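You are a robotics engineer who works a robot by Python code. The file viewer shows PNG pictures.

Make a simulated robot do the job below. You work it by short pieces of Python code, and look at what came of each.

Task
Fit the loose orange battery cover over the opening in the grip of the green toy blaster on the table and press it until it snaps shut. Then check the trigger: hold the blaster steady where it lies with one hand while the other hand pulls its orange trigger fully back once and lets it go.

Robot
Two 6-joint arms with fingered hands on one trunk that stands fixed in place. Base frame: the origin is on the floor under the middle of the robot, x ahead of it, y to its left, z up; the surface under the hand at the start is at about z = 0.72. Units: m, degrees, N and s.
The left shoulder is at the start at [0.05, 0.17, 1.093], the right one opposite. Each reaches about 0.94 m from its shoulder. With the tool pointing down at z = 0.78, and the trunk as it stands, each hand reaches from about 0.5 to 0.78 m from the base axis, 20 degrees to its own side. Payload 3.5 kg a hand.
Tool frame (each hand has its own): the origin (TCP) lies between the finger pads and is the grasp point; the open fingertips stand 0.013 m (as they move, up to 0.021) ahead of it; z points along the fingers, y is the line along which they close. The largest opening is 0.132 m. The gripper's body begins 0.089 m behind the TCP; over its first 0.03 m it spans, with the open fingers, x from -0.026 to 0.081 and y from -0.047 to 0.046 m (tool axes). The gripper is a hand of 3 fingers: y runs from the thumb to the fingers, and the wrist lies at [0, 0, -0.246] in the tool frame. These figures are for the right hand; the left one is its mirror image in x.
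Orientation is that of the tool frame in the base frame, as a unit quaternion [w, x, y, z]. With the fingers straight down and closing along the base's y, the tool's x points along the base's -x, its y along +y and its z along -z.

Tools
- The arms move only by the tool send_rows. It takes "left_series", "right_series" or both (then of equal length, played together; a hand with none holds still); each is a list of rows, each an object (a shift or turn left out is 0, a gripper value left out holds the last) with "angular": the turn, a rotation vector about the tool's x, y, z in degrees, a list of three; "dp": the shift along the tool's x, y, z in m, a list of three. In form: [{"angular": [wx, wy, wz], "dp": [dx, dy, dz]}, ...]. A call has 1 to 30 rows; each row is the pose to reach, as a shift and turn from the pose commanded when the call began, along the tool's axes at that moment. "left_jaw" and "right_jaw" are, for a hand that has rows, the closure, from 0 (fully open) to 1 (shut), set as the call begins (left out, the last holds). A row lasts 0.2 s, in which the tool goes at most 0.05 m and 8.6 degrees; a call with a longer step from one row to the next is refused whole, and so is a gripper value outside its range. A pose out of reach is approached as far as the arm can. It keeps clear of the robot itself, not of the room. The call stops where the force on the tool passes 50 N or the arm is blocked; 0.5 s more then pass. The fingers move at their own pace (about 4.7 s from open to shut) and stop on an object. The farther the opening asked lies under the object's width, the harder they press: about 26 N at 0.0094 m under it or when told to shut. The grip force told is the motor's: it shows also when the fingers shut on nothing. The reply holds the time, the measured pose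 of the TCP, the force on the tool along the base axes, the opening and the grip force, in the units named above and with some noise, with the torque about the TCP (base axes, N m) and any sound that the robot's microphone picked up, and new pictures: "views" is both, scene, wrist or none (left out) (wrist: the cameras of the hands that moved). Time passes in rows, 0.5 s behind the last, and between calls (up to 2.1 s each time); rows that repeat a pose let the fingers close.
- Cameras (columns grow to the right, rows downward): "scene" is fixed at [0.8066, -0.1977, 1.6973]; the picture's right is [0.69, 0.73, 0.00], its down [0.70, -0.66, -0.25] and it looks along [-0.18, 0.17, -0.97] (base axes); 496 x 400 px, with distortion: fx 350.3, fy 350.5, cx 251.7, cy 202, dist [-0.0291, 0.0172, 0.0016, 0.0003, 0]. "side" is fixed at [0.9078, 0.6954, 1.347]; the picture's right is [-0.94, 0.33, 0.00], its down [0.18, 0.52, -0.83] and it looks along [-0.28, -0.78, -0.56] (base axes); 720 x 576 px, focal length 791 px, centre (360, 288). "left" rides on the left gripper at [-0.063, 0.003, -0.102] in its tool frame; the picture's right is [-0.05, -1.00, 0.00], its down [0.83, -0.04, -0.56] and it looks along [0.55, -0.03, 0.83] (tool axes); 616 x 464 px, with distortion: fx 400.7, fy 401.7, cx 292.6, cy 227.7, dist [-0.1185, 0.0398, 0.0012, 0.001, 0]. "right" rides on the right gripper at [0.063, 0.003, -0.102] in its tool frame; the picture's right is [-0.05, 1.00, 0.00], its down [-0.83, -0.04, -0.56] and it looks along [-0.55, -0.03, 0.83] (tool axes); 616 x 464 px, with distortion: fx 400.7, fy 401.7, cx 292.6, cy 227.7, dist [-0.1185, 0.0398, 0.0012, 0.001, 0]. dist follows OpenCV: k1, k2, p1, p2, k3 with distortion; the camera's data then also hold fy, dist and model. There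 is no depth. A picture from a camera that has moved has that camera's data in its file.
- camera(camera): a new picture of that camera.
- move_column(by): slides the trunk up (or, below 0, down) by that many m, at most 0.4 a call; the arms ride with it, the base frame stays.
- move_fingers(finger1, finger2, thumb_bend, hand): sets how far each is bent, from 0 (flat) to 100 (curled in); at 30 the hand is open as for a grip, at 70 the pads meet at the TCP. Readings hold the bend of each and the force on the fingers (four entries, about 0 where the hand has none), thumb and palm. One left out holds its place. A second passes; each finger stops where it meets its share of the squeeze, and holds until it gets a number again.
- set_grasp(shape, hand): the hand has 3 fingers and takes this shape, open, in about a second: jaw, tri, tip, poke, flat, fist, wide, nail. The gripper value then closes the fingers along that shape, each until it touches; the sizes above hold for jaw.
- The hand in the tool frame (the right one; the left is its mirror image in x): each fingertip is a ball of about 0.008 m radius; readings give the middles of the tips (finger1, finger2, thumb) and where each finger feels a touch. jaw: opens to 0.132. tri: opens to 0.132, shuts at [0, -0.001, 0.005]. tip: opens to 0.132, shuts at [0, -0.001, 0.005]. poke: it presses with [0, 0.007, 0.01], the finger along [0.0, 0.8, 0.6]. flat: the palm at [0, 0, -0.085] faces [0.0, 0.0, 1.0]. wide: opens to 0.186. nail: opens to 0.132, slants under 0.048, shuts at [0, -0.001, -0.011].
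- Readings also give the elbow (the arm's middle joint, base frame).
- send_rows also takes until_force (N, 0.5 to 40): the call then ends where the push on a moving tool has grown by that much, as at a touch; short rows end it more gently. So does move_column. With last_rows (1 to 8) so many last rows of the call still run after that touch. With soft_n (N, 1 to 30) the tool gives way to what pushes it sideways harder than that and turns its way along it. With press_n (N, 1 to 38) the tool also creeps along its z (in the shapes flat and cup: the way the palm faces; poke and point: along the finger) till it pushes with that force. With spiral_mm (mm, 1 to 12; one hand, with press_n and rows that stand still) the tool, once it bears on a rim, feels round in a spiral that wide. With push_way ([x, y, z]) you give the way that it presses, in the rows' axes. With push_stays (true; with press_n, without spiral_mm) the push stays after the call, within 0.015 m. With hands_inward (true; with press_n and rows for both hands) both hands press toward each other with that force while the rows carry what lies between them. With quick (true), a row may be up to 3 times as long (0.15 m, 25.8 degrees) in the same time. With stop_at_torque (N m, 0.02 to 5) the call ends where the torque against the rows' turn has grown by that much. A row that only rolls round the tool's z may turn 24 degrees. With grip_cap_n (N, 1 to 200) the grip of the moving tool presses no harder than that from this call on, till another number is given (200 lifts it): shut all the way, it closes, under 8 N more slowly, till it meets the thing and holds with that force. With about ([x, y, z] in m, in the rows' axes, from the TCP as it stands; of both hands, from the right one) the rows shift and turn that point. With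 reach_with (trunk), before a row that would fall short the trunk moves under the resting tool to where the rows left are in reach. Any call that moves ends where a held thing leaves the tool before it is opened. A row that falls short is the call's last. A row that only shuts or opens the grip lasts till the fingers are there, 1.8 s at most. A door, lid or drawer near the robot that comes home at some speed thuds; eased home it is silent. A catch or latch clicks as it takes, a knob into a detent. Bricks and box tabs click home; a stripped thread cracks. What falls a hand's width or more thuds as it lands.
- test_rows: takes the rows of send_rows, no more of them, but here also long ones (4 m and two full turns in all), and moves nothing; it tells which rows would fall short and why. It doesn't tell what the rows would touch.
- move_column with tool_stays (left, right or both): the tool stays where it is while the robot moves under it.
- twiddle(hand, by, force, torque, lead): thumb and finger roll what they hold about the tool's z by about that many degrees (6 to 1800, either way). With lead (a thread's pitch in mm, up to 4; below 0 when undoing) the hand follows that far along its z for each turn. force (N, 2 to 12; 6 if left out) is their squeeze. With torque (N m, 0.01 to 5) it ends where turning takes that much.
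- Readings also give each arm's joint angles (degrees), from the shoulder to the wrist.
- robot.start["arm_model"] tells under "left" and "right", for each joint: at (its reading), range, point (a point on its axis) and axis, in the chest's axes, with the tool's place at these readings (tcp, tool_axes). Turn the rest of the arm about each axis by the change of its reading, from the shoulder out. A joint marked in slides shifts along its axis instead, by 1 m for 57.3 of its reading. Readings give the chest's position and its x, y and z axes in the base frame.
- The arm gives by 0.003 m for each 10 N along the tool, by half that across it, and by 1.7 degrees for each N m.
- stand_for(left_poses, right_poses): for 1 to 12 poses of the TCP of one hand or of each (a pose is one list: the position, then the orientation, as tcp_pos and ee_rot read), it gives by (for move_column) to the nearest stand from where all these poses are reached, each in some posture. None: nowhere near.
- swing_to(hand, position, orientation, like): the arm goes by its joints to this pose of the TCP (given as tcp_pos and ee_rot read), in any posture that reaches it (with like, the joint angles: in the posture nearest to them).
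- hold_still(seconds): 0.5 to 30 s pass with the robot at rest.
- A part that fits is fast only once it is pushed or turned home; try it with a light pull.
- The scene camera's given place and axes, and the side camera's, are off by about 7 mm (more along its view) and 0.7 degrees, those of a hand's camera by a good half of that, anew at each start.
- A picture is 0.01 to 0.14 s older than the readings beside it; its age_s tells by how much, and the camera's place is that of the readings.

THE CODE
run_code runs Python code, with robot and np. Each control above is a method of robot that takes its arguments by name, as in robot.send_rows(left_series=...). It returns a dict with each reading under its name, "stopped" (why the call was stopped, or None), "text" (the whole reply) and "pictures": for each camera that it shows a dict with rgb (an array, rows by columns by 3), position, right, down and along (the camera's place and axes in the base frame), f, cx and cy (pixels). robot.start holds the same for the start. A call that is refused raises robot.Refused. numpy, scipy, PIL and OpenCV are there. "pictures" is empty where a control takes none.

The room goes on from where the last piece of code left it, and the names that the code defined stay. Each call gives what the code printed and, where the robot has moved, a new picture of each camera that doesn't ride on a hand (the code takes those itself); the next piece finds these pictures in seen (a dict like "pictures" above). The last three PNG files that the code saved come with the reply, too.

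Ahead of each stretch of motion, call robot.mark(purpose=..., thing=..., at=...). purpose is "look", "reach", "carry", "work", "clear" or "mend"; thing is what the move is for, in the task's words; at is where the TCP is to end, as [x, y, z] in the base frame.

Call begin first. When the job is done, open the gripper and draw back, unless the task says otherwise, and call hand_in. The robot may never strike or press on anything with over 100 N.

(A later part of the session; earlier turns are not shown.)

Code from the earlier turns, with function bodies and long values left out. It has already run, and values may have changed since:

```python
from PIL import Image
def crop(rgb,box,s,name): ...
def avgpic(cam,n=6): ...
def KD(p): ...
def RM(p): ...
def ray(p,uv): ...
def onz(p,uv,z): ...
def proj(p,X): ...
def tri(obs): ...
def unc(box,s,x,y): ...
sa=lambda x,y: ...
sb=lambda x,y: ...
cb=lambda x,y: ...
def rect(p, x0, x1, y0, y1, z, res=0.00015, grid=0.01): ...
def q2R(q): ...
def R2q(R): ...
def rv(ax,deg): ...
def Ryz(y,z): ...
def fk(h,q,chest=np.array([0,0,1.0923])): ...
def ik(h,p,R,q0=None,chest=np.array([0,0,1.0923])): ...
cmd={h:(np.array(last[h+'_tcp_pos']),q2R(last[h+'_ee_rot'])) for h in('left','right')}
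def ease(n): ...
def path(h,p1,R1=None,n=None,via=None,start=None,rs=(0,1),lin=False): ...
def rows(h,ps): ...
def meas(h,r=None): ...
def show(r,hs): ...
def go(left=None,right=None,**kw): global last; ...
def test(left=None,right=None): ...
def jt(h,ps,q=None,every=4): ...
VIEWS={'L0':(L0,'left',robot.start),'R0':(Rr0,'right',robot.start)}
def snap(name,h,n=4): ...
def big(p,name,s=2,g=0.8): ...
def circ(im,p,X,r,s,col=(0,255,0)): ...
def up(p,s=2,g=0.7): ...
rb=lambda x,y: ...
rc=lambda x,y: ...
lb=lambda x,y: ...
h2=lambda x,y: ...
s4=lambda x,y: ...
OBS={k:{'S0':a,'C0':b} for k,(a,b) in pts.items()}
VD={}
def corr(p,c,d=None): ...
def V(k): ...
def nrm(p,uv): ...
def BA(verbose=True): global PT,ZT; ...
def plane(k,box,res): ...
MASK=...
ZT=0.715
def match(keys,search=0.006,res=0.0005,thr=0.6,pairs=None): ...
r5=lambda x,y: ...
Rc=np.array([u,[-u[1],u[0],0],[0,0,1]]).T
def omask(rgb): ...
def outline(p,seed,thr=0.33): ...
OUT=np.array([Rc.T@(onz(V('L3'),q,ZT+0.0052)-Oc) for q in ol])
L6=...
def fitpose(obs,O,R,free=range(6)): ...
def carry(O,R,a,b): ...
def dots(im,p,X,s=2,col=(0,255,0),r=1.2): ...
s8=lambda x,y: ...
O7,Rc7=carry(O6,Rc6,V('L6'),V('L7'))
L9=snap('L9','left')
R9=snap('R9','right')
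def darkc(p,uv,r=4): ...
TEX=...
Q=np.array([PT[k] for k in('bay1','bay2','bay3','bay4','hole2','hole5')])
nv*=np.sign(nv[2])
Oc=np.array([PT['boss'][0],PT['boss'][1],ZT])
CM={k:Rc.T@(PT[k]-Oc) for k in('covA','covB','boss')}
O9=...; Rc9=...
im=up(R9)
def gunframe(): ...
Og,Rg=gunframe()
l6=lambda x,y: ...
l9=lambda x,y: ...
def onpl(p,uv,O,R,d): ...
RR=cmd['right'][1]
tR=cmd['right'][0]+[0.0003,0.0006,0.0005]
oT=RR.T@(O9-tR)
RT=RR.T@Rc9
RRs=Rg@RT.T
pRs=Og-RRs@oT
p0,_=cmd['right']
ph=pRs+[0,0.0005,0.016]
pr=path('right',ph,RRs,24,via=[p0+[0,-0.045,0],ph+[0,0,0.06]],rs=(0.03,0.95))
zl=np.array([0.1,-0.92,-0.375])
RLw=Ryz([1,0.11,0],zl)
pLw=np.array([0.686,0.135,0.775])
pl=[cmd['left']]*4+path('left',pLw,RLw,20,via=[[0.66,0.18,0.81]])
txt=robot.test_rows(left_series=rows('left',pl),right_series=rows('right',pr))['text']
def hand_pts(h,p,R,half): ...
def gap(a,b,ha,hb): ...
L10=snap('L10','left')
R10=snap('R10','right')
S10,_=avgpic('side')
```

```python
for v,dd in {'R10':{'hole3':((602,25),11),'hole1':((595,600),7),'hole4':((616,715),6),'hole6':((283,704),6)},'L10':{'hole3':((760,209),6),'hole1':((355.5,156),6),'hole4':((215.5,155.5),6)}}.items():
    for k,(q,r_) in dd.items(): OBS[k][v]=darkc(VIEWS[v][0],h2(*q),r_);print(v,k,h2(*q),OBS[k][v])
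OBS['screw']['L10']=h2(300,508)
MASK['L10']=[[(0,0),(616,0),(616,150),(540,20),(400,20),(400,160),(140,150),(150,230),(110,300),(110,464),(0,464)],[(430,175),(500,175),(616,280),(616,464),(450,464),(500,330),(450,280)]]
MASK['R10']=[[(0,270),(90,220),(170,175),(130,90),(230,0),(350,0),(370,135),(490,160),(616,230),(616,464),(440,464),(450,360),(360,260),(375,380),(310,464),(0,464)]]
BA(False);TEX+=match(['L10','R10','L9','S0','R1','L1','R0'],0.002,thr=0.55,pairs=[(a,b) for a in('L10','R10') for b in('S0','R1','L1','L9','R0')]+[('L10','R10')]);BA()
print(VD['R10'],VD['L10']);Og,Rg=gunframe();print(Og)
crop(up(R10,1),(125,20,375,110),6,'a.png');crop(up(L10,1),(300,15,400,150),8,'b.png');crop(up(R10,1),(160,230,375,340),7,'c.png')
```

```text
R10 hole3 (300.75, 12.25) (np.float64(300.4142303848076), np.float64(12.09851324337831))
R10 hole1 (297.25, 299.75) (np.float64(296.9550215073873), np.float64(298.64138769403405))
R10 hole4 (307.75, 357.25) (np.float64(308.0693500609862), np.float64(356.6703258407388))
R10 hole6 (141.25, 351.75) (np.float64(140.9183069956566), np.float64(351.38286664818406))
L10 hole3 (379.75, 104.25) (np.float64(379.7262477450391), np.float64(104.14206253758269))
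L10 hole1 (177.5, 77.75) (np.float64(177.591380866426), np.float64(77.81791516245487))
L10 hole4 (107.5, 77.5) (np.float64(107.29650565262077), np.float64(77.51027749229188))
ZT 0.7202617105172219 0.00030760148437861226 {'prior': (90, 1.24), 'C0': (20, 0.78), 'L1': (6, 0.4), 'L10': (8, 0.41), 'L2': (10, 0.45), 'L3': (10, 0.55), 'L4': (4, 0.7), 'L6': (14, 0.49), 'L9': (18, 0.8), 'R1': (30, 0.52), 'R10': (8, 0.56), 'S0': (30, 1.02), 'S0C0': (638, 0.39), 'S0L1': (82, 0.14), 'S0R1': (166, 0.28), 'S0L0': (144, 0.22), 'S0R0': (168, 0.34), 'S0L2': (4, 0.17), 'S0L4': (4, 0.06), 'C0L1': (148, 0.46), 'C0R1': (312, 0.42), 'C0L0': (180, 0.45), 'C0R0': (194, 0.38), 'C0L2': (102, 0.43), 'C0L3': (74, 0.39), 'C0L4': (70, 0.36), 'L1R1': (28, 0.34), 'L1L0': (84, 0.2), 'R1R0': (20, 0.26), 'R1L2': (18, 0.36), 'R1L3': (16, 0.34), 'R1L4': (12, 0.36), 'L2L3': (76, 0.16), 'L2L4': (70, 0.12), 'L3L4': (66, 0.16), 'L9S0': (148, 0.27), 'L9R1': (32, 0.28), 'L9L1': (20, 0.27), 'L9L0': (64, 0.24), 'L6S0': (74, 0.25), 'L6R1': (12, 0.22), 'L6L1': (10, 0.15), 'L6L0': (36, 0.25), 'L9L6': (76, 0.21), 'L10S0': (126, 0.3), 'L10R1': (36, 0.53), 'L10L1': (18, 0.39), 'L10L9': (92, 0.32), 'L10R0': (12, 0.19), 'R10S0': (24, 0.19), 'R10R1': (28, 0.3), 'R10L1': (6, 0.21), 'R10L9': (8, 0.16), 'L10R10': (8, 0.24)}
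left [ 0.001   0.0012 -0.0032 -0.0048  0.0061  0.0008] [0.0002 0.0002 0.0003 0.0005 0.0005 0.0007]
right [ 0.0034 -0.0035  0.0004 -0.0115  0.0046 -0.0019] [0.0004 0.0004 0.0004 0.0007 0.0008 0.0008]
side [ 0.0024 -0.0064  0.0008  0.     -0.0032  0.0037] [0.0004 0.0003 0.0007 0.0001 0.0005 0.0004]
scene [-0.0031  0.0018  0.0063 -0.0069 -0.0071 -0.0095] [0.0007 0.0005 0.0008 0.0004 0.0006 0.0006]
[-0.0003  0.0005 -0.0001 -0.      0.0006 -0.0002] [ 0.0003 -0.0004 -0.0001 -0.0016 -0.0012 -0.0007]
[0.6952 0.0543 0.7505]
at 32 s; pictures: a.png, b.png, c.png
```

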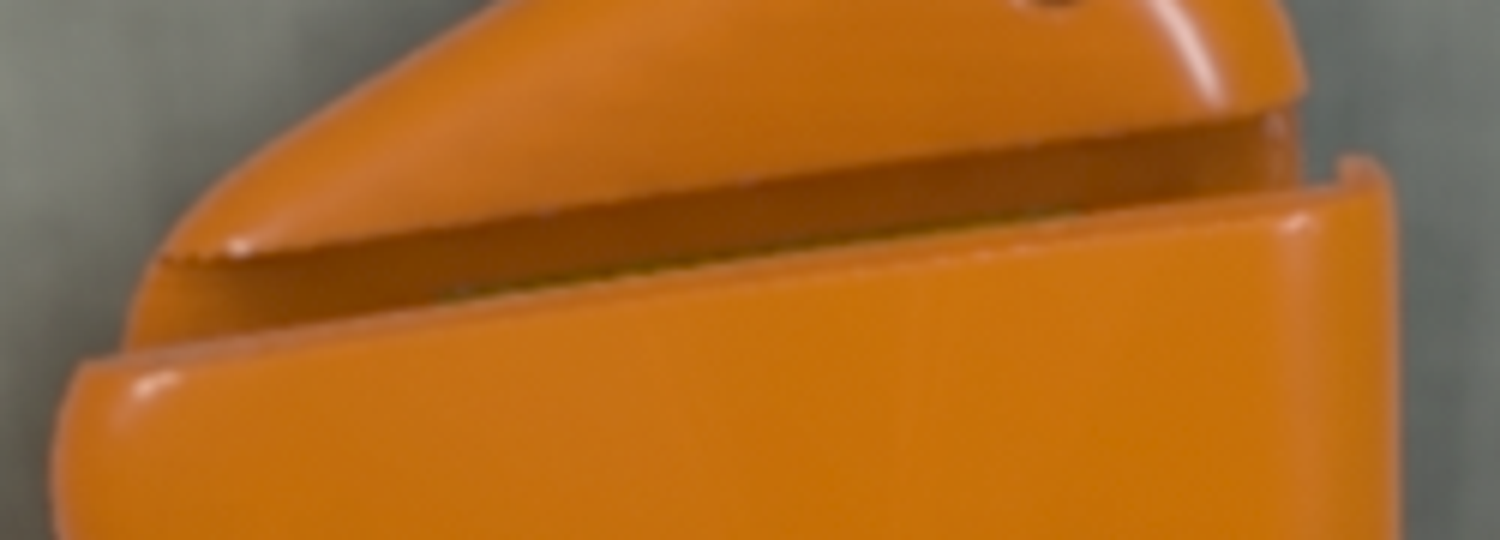

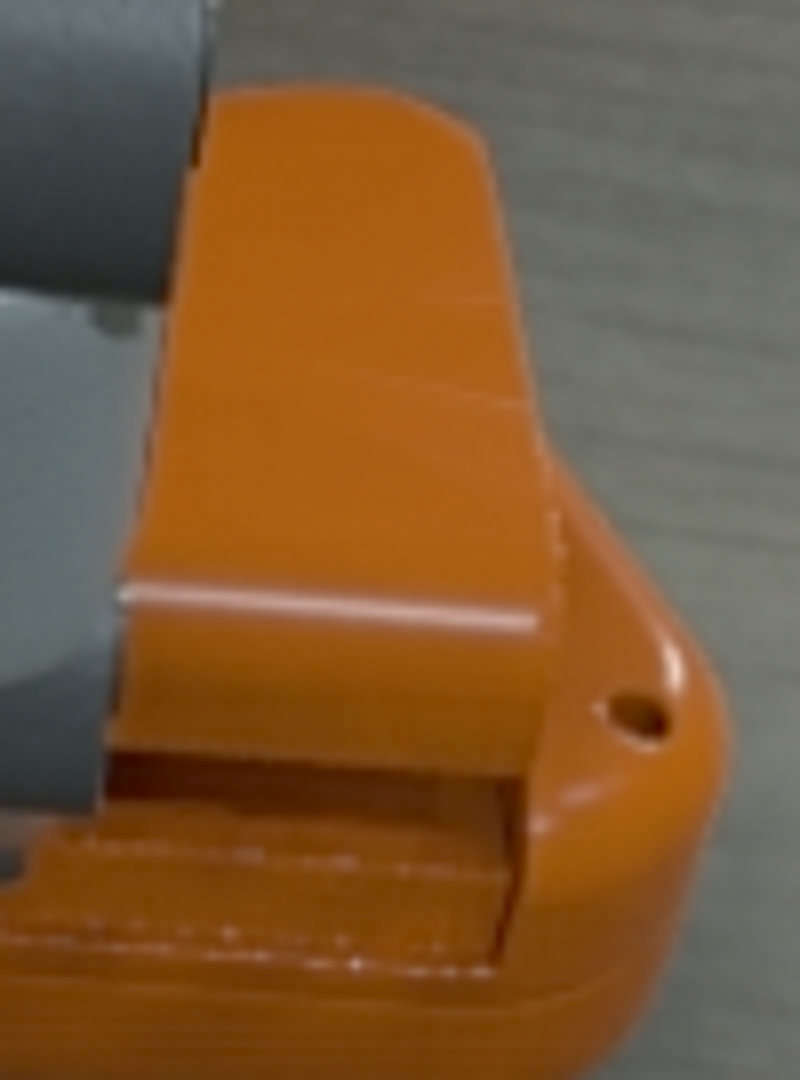

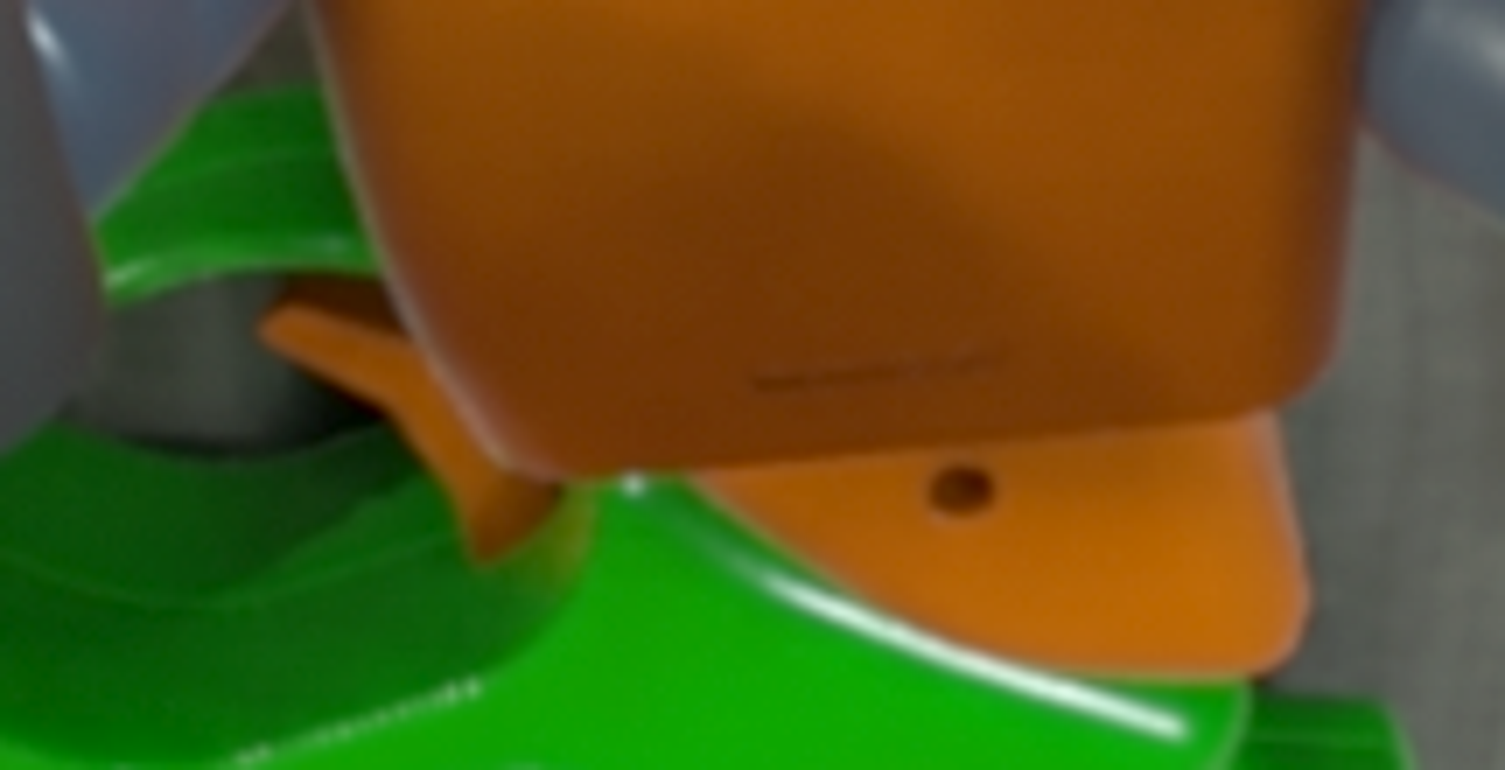

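```python
ra=lambda x,y:unc((125,20),6,x,y); lb2=lambda x,y:unc((300,15),8,x,y); rc2=lambda x,y:unc((160,230),7,x,y); s10=lambda x,y:unc((270,340),8,x,y)
VR,VL,VS=V('R10'),V('L10'),V('S0')
G=lambda X:Rg.T@(X-Og)
for nme,o in {'covB':[(VR,ra(1378,158)),(VL,lb2(527,777)),(VS,s10(902,422))],'C':[(VR,ra(85,360)),(VL,lb2(482,135))],'D':[(VR,rc2(505,465)),(VS,s10(290,330))]}.items():
    X,e_=tri(o);print(nme,G(X),G(X)-CM[nme],e_)
hole=darkc(R10,h2(683,386),7)
O10,Rc10=fitpose([(VR,CM['covB'],ra(1362,158)),(VL,CM['covB']-[0,.0006,0],lb2(527,777)),(VS,CM['covB']-[0,.0006,0],s10(902,422)),(VS,CM['covA']-[0,.0006,0],s10(413,553)),(VR,CM['C'],ra(85,360)),(VR,CM['D'],rc2(505,465)),(VS,CM['D'],s10(290,330)),(VR,np.zeros(3),hole)],Og+[0,0,.016],Rg)
print('centre off',G(O10+Rc10@[0,0.02,0])-[0,0.02,0])
dz=G(O10)[2]
for q in[(85,360),(440,302),(760,250),(1080,210),(1335,185)]: print('cov',onpl(VR,ra(*q),Og,Rg,dz+0.0052))
for q in[(300,245),(550,212),(750,180),(1000,148),(1200,122)]: print('gun',onpl(VR,ra(*q),Og,Rg,0.0))
print('gun tipC',onpl(VR,ra(160,258),Og,Rg,0.0051),'core edge',onpl(VR,ra(1297,150),Og,Rg,0.011),'outer',onpl(VR,ra(1308,92),Og,Rg,0.005))
print('notch',onpl(VL,lb2(497,972),Og,Rg,0.0113),onpl(VL,lb2(508,878),Og,Rg,0.0051),onpl(VL,h2(425,244),Og,Rg,0.0113))
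for q in[(490,170),(520,330),(543,460)]: print('covL',onpl(VL,lb2(*q),Og,Rg,dz))
print('gunL',onpl(VL,lb2(527,830),Og,Rg,0.0005))
```

```text
covB [-0.0361 -0.0082 -0.0047] [ 0.0012 -0.002  -0.0159] [0.0, 0.0003, 0.0003]
C [-0.0368  0.0473 -0.0131] [ 0.0008 -0.0021 -0.0184] [0.0002, 0.0002]
D [ 0.0382  0.038  -0.0136] [ 0.002  -0.0035 -0.0186] [0.0003, 0.0003]
res [-0.87 -0.72  0.51  0.35  0.09 -0.42  0.34 -1.2   1.14  1.53 -1.9  -1.07 -0.16 -0.66  1.55  0.3 ] x [ 0.0006 -0.0021 -0.0014  0.0058  0.0414 -0.0237]
centre off [ 0.001  -0.0019 -0.0172]
cov [-0.0364  0.0477 -0.0122]
cov [-0.0365  0.0321 -0.0122]
cov [-0.0368  0.0185 -0.0122]
cov [-0.0368  0.0052 -0.0122]
cov [-0.0366 -0.0053 -0.0122]
gun [-0.0378  0.0408  0.    ]
gun [-0.0376  0.029   0.    ]
gun [-0.0377  0.0197  0.    ]
gun [-0.0377  0.0082  0.    ]
gun [-0.0378 -0.0009  0.    ]
gun tipC [-0.0374  0.0493  0.0051] core edge [-0.0342 -0.0064  0.011 ] outer [-0.0378 -0.0064  0.005 ]
notch [-0.0375 -0.007   0.0113] [-0.0372 -0.0054  0.0051] [ 0.0368 -0.0017  0.0113]
covL [-0.0356  0.0353 -0.0174]
covL [-0.0358  0.0177 -0.0174]
covL [-0.0359  0.0047 -0.0174]
gunL [-0.0373 -0.0063  0.0005]
at 32 s; pictures: none, as the robot has not moved
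```

```python
Ot=Og+Rg@np.array([0.0011,-0.0016,-0.0164])
keyp=np.array([[0,0,0],CM['covA']-[0,.0006,0],CM['covB']-[0,.0006,0],CM['C'],CM['D']])
ends=np.array([[uu,w,0] for uu in(0.0363,-0.0373) for w in np.arange(0.003,0.038,0.004)])
cur=OUT[(OUT[:,1]>0.0415)&(OUT[:,0]>-0.037)]-[0,0.0003,0]
def ov(p,pic,s,O):
    im=up(pic,s,0.6);dots(im,p,O+np.vstack([cur,ends])@Rg.T,s);dots(im,p,O+keyp@Rg.T,s,(0,0,255),2);dots(im,p,Og+keyp[1:]@Rg.T,s,(255,255,255),2);return im
Image.fromarray(ov(VS,S10,8,Ot)[360*8:440*8,280*8:400*8]).save('a.png')
Image.fromarray(ov(VR,R10,4,Ot)[20*4:310*4,120*4:380*4]).save('b.png')
Image.fromarray(ov(VL,L10,6,Ot)[15*6:160*6,190*6:400*6]).save('c.png')
```

```text
at 32 s; pictures: a.png, b.png, c.png
```

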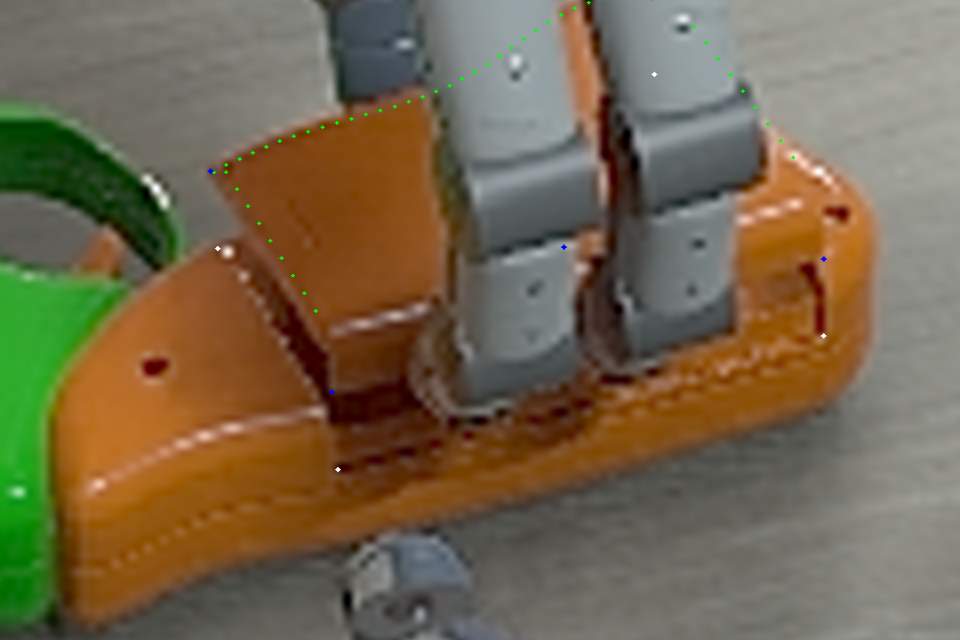

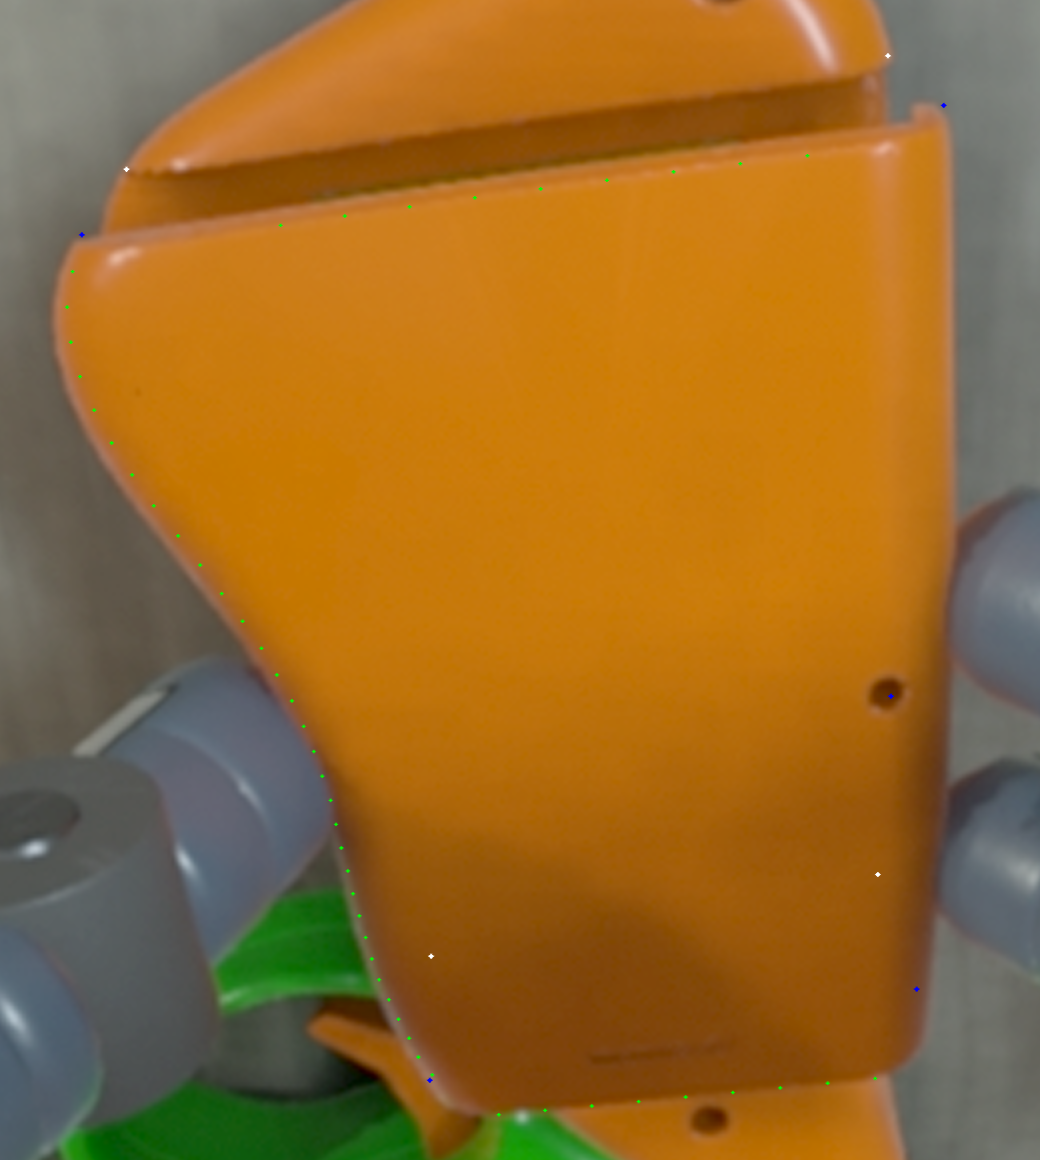

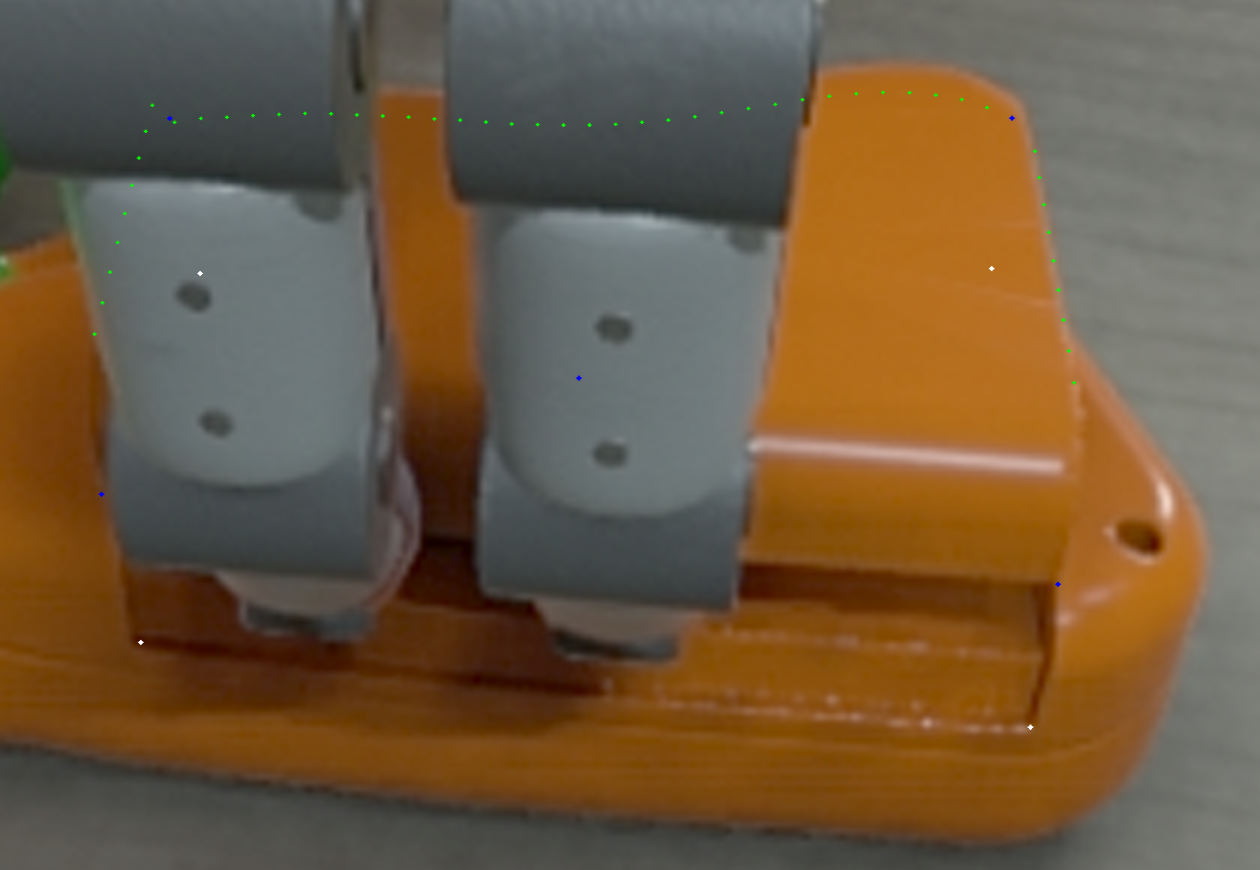

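```python
p0,R_=cmd['right']; PH=p0.copy()
st=[(-.0004,.0004,.0015),(-.0008,.0008,.0035),(-.001,.001,.0055),(-.001,.001,.0075),(-.001,.001,.009)]+[(-.001,.001,z) for z in np.arange(.010,.0135,.001)]+[(-.001,.0013,z) for z in np.arange(.014,.0185,.001)]
pr=[(p0+Rg@np.array(s),R_) for s in st]
r=go(right=pr,until_force=3)
L11=snap('L11','left');R11=snap('R11','right');S11,_=avgpic('side')
Image.fromarray(up(R11)).save('a.png');crop(up(L11,1),(150,15,400,165),6,'b.png')
crop(up(S11,1),(270,340,410,450),8,'c.png')
```

```text
t 35.4 stopped stopped in row 14 (right hand): the force on the tool changed by as much as was asked; the commanded pose now lies on the row's line, as far along as the tool got {"right joints allow a turn about the tool's z of": [240.0, -90.0], 'chest position': [0.0, -0.0, 1.0923], 'stopped in row 14 (right hand)': "the force on the tool changed by as much as was asked; the commanded pose now lies on the row's line, as far along as the tool got"}
right {'tcp_pos': [0.7047, 0.0356, 0.7508], 'ee_rot': [-0.004, -0.022, 1.0, -0.002], 'wrist_force': [0.0, -0.8, 1.5], 'torque': [-0.06, 0.01, -0.02], 'finger_gap': 0.0456, 'gripper_force': 7.1, 'shape': 'jaw', 'bend': [57.0, 57.0, 56.0], 'finger forces': [3.6, 3.6, 0.1, 0.0, 7.9, 0.1], 'fingertips': [[0.0127, 0.0295, 0.0052], [-0.0123, 0.0291, 0.0049], [-0.0002, -0.0327, 0.0037]], 'touch': [[0.0109, 0.0237, 0.0052], [-0.011, 0.0233, 0.0048], [0.0011, -0.0261, 0.0035]], 'joint angles': [-17.5, 82.1, 0.0, 15.7, -0.1, -82.6, -75.0]}
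  cmd [0.7047 0.0356 0.7508]
at 35 s; pictures: scene, side, a.png, b.png, c.png
```

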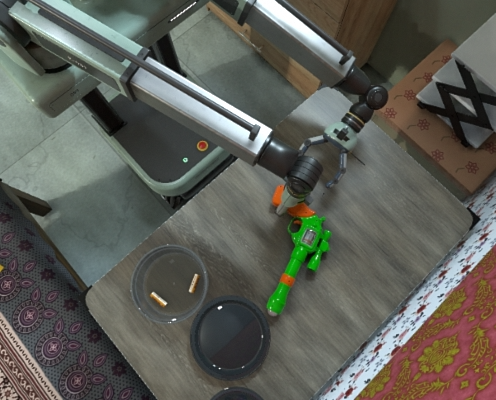

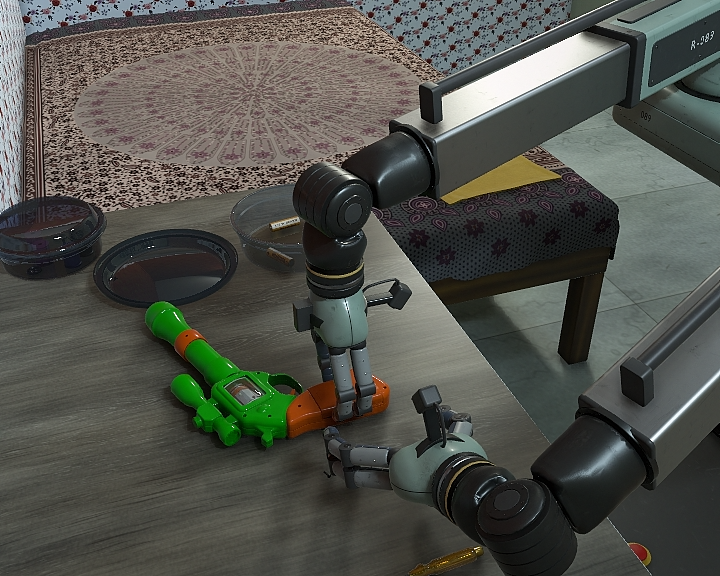

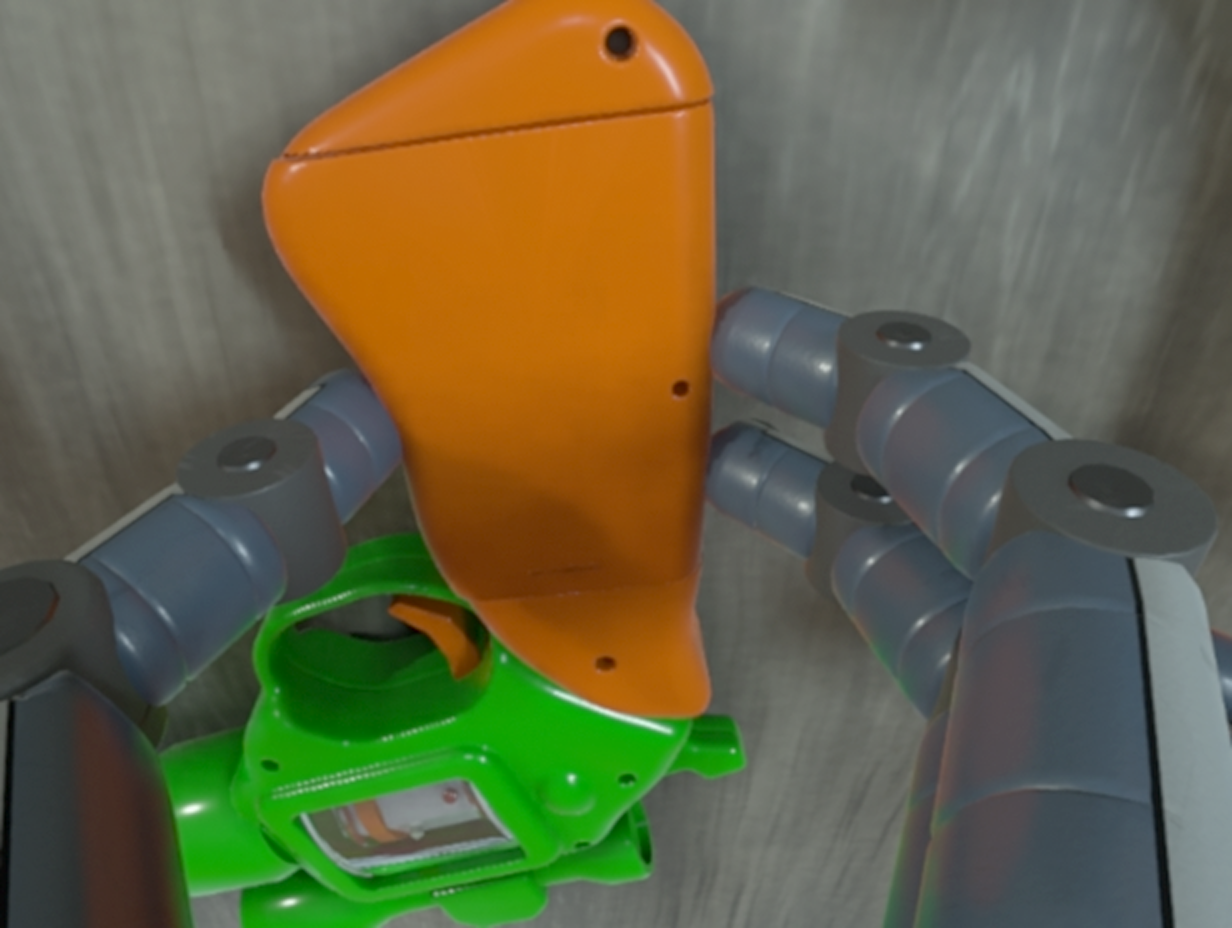

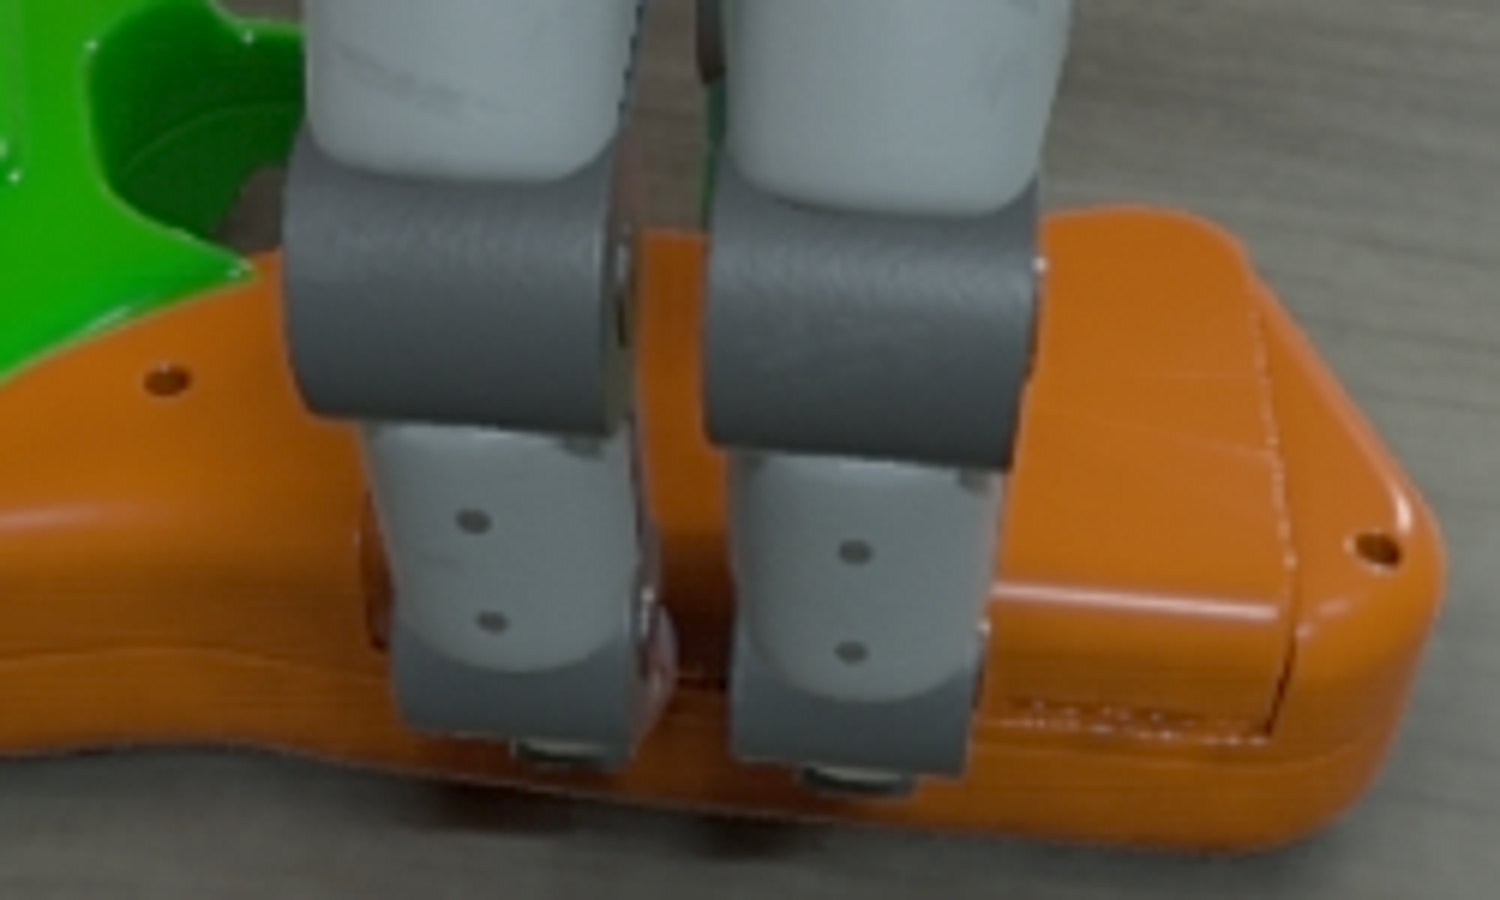

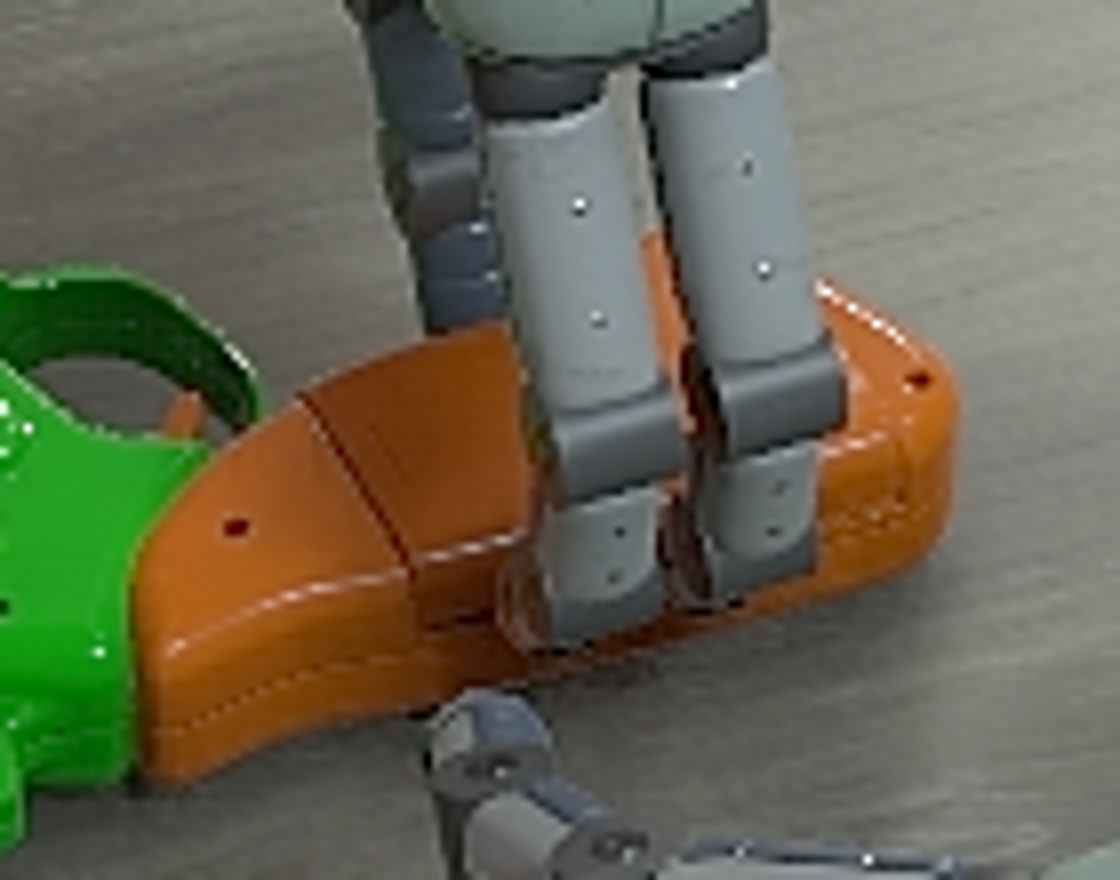

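```python
p0,R_=cmd['right']
robot.mark(purpose='work',thing='orange battery cover',at=(p0-[0,0,0.002]).tolist())
pr=[(p0+R_@np.array([0,0,z]),R_) for z in np.arange(1,11)*0.0008]
r=go(right=pr,until_force=18,grip_cap_n=16,right_jaw=1.0)
print([l for l in r['text'].split('\n') if not l.startswith(('left','right'))])
L12=snap('L12','left');R12=snap('R12','right');S12,_=avgpic('side')
Image.fromarray(up(R12)).save('a.png');crop(up(L12,1),(150,15,400,165),6,'b.png')
crop(up(S12,1),(270,340,410,450),8,'c.png')
```

```text
t 37.5 stopped None {"right joints allow a turn about the tool's z of": [240.0, -90.0], 'chest position': [-0.0006, -0.0001, 1.0924]}
right {'tcp_pos': [0.7036, 0.0347, 0.7493], 'ee_rot': [-0.002, -0.021, 1.0, -0.001], 'wrist_force': [1.1, -1.0, 11.5], 'torque': [-0.03, 0.0, 0.05], 'finger_gap': 0.0442, 'gripper_force': 16.1, 'shape': 'jaw', 'bend': [57.0, 57.0, 56.0], 'finger forces': [8.1, 8.0, 0.0, 0.1, 17.2, 0.0], 'fingertips': [[0.0127, 0.0295, 0.0052], [-0.0123, 0.0291, 0.0049], [-0.0001, -0.0309, 0.0039]], 'touch': [[0.0105, 0.0239, 0.0052], [-0.0113, 0.0238, 0.0053], [-0.0001, -0.0249, 0.0043]], 'joint angles': [-17.5, 82.0, 0.0, 15.7, -0.1, -82.2, -75.1]}
  cmd [0.7046 0.0356 0.7428]
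['t: 37.5', 'trunk travel left (down, up): [-0.578, 0.132]', 'chest position: [-0.0006, -0.0001, 1.0924]', 'chest axes: [[1.0, 0.0, 0.0003], [0.0, 1.0, -0.0003], [-0.0003, 0.0003, 1.0]]']
at 38 s; pictures: scene, side, a.png, b.png, c.png
```

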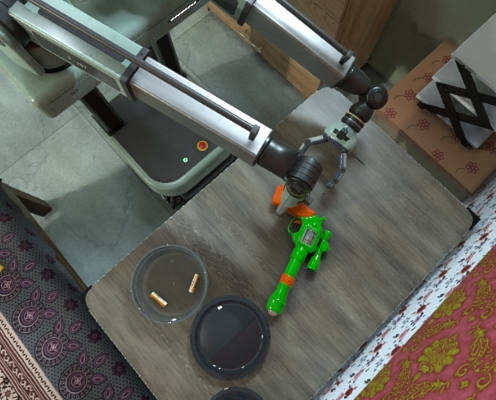

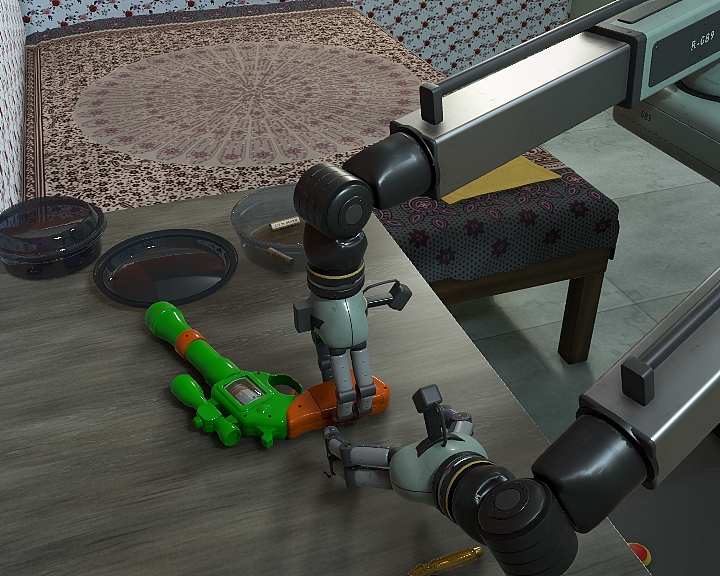

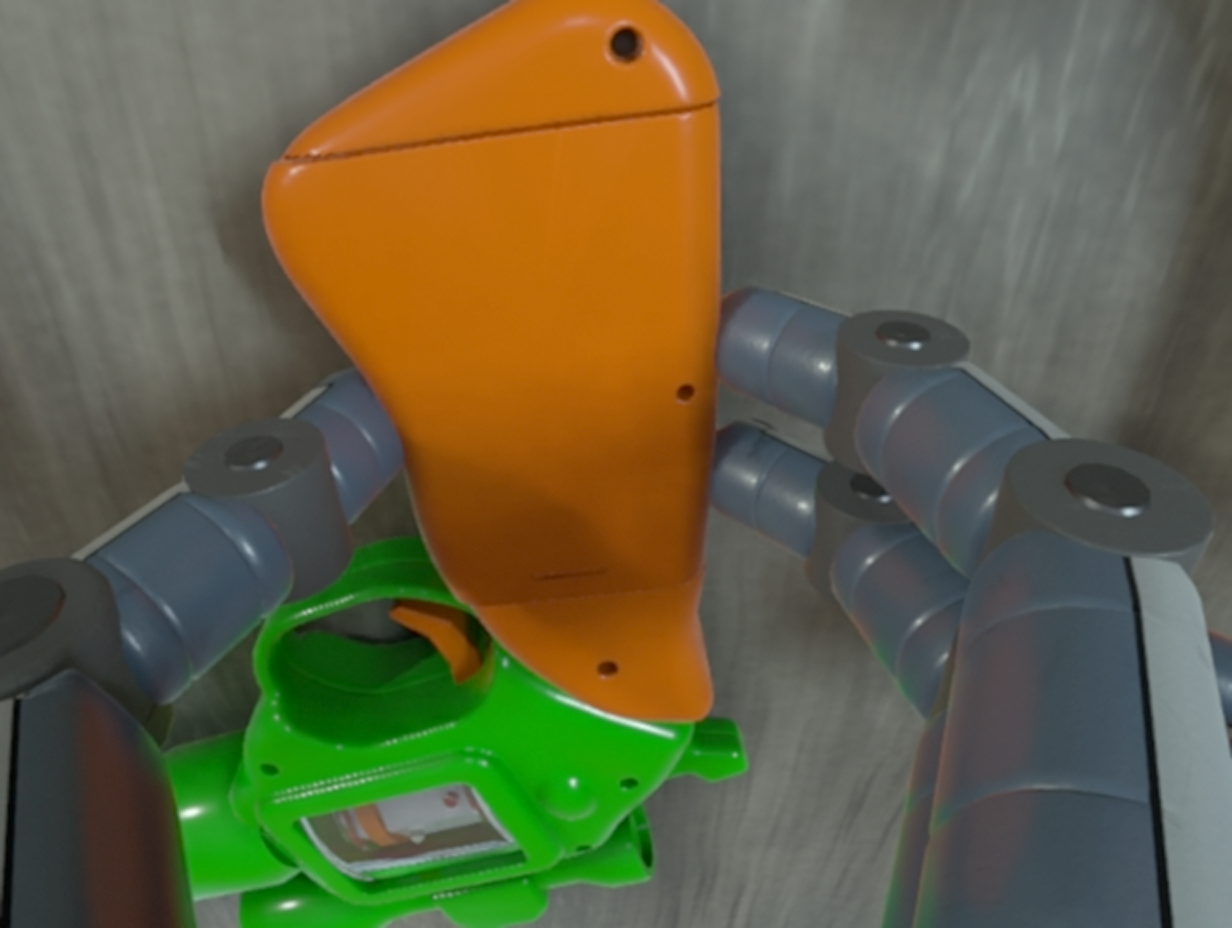

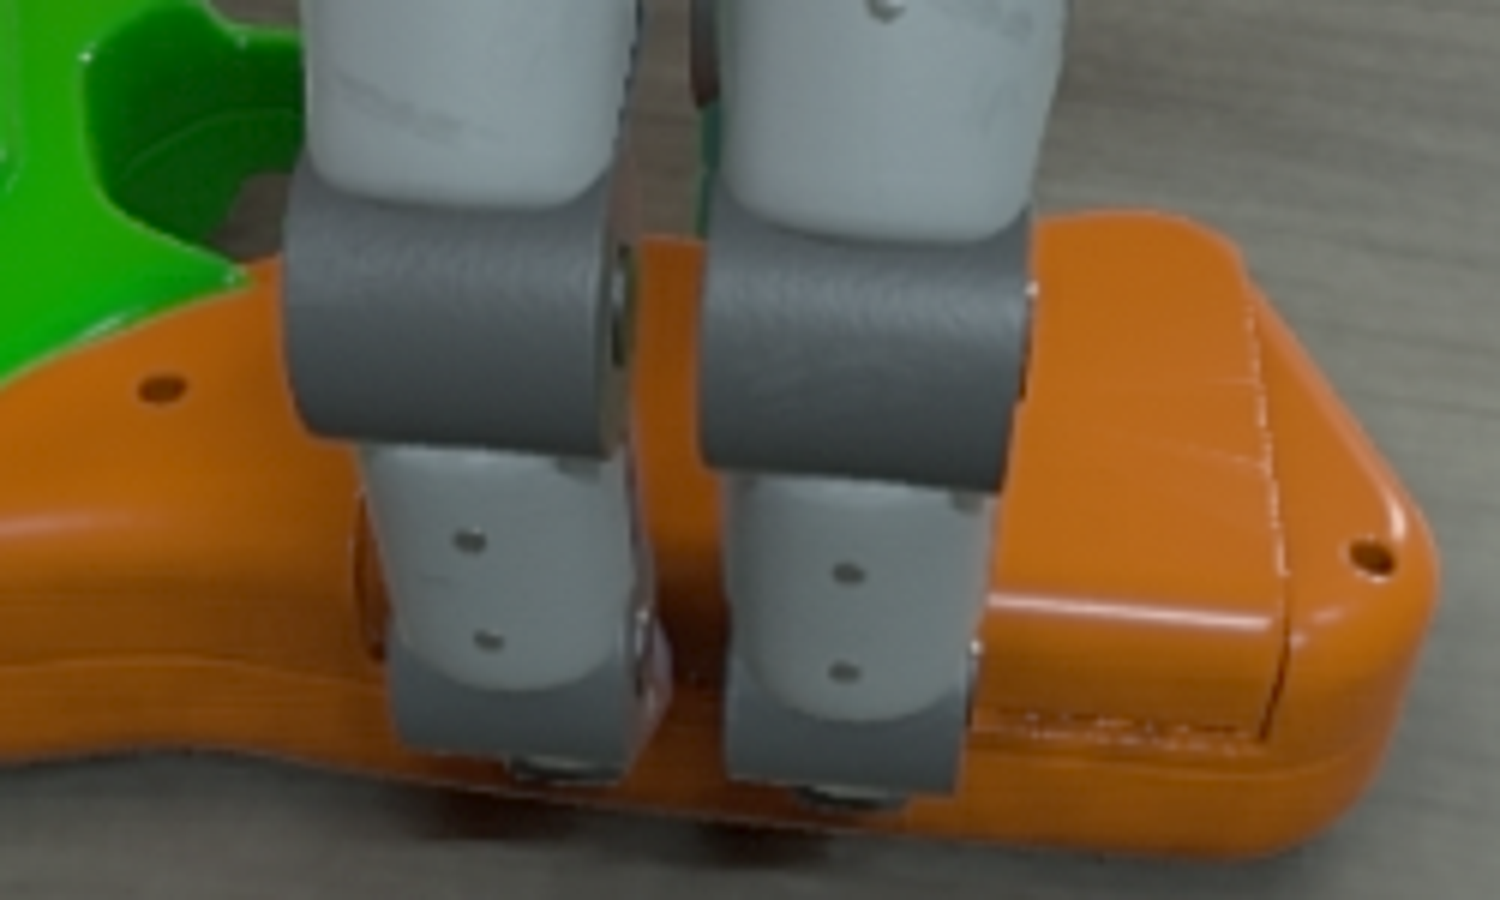

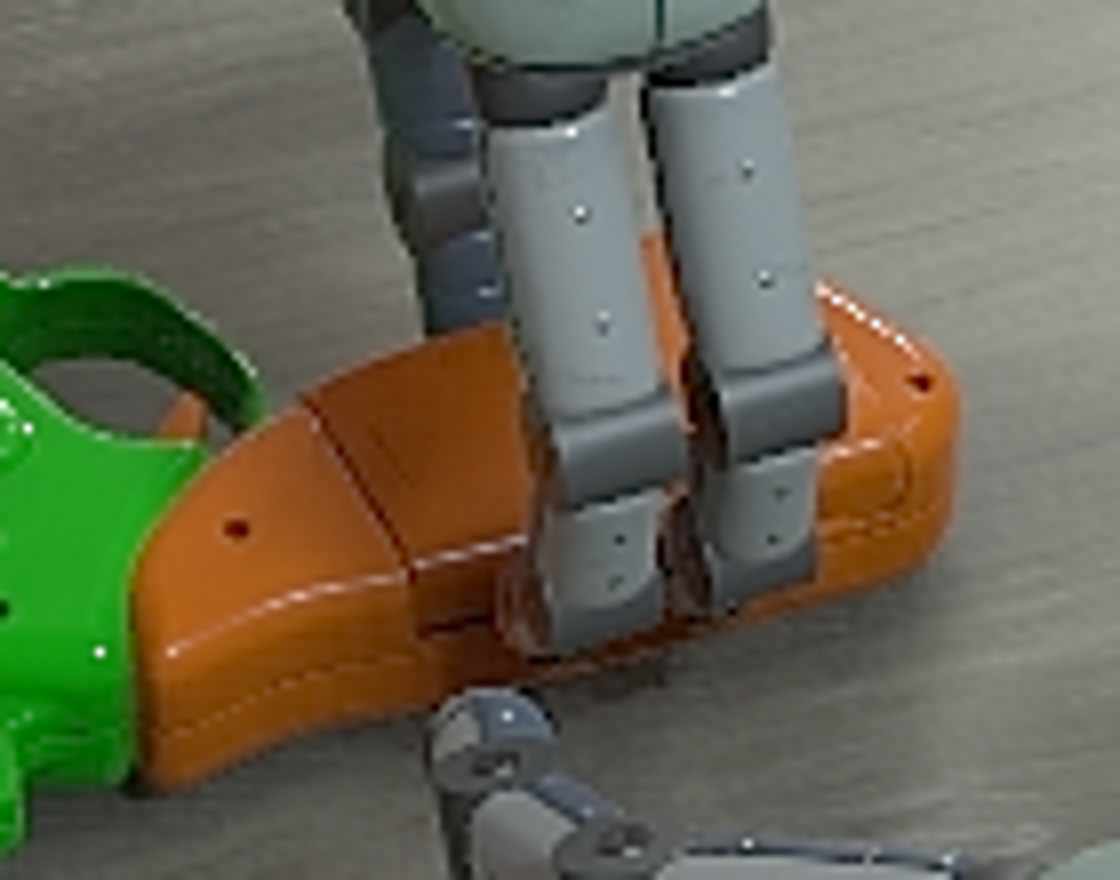

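```python
p0,R_=cmd['right']
pr=[(p0+[0,0,z],R_) for z in(.002,.005,.007,.010,.015,.021,.026,.029)]
robot.mark(purpose='clear',thing='orange battery cover',at=pr[-1][0].tolist())
r=go(right=pr,right_jaw=0.57)
def snd(r): print([l for l in r['text'].split('\n') if not l.startswith(('left','right','chest','trunk'))])
snd(r)
L13=snap('L13','left');R13=snap('R13','right');S13,_=avgpic('side')
Image.fromarray(up(R13)).save('a.png');crop(up(L13,1),(150,15,400,165),6,'b.png')
crop(up(S13,1),(270,340,410,450),8,'c.png')
```

```text
t 39.5 stopped None {"right joints allow a turn about the tool's z of": [240.0, -90.0], 'chest position': [0.0001, -0.0, 1.0923]}
right {'tcp_pos': [0.7033, 0.0354, 0.7723], 'ee_rot': [-0.003, -0.021, 1.0, -0.001], 'wrist_force': [-0.5, -0.6, -0.1], 'torque': [0.01, 0.0, 0.02], 'finger_gap': 0.0569, 'gripper_force': 0.1, 'shape': 'jaw', 'bend': [53.0, 53.0, 53.0], 'finger forces': [0.0, 0.0, 0.0, 0.0, 0.1, 0.0], 'fingertips': [[0.0118, 0.0353, 0.0048], [-0.0119, 0.0365, 0.0047], [0.0003, -0.0382, 0.0045]], 'joint angles': [-17.5, 83.8, 0.0, 15.5, 0.0, -84.3, -75.0]}
  cmd [0.7046 0.0356 0.7718]
['t: 39.5']
at 39 s; pictures: scene, side, a.png, b.png, c.png
```

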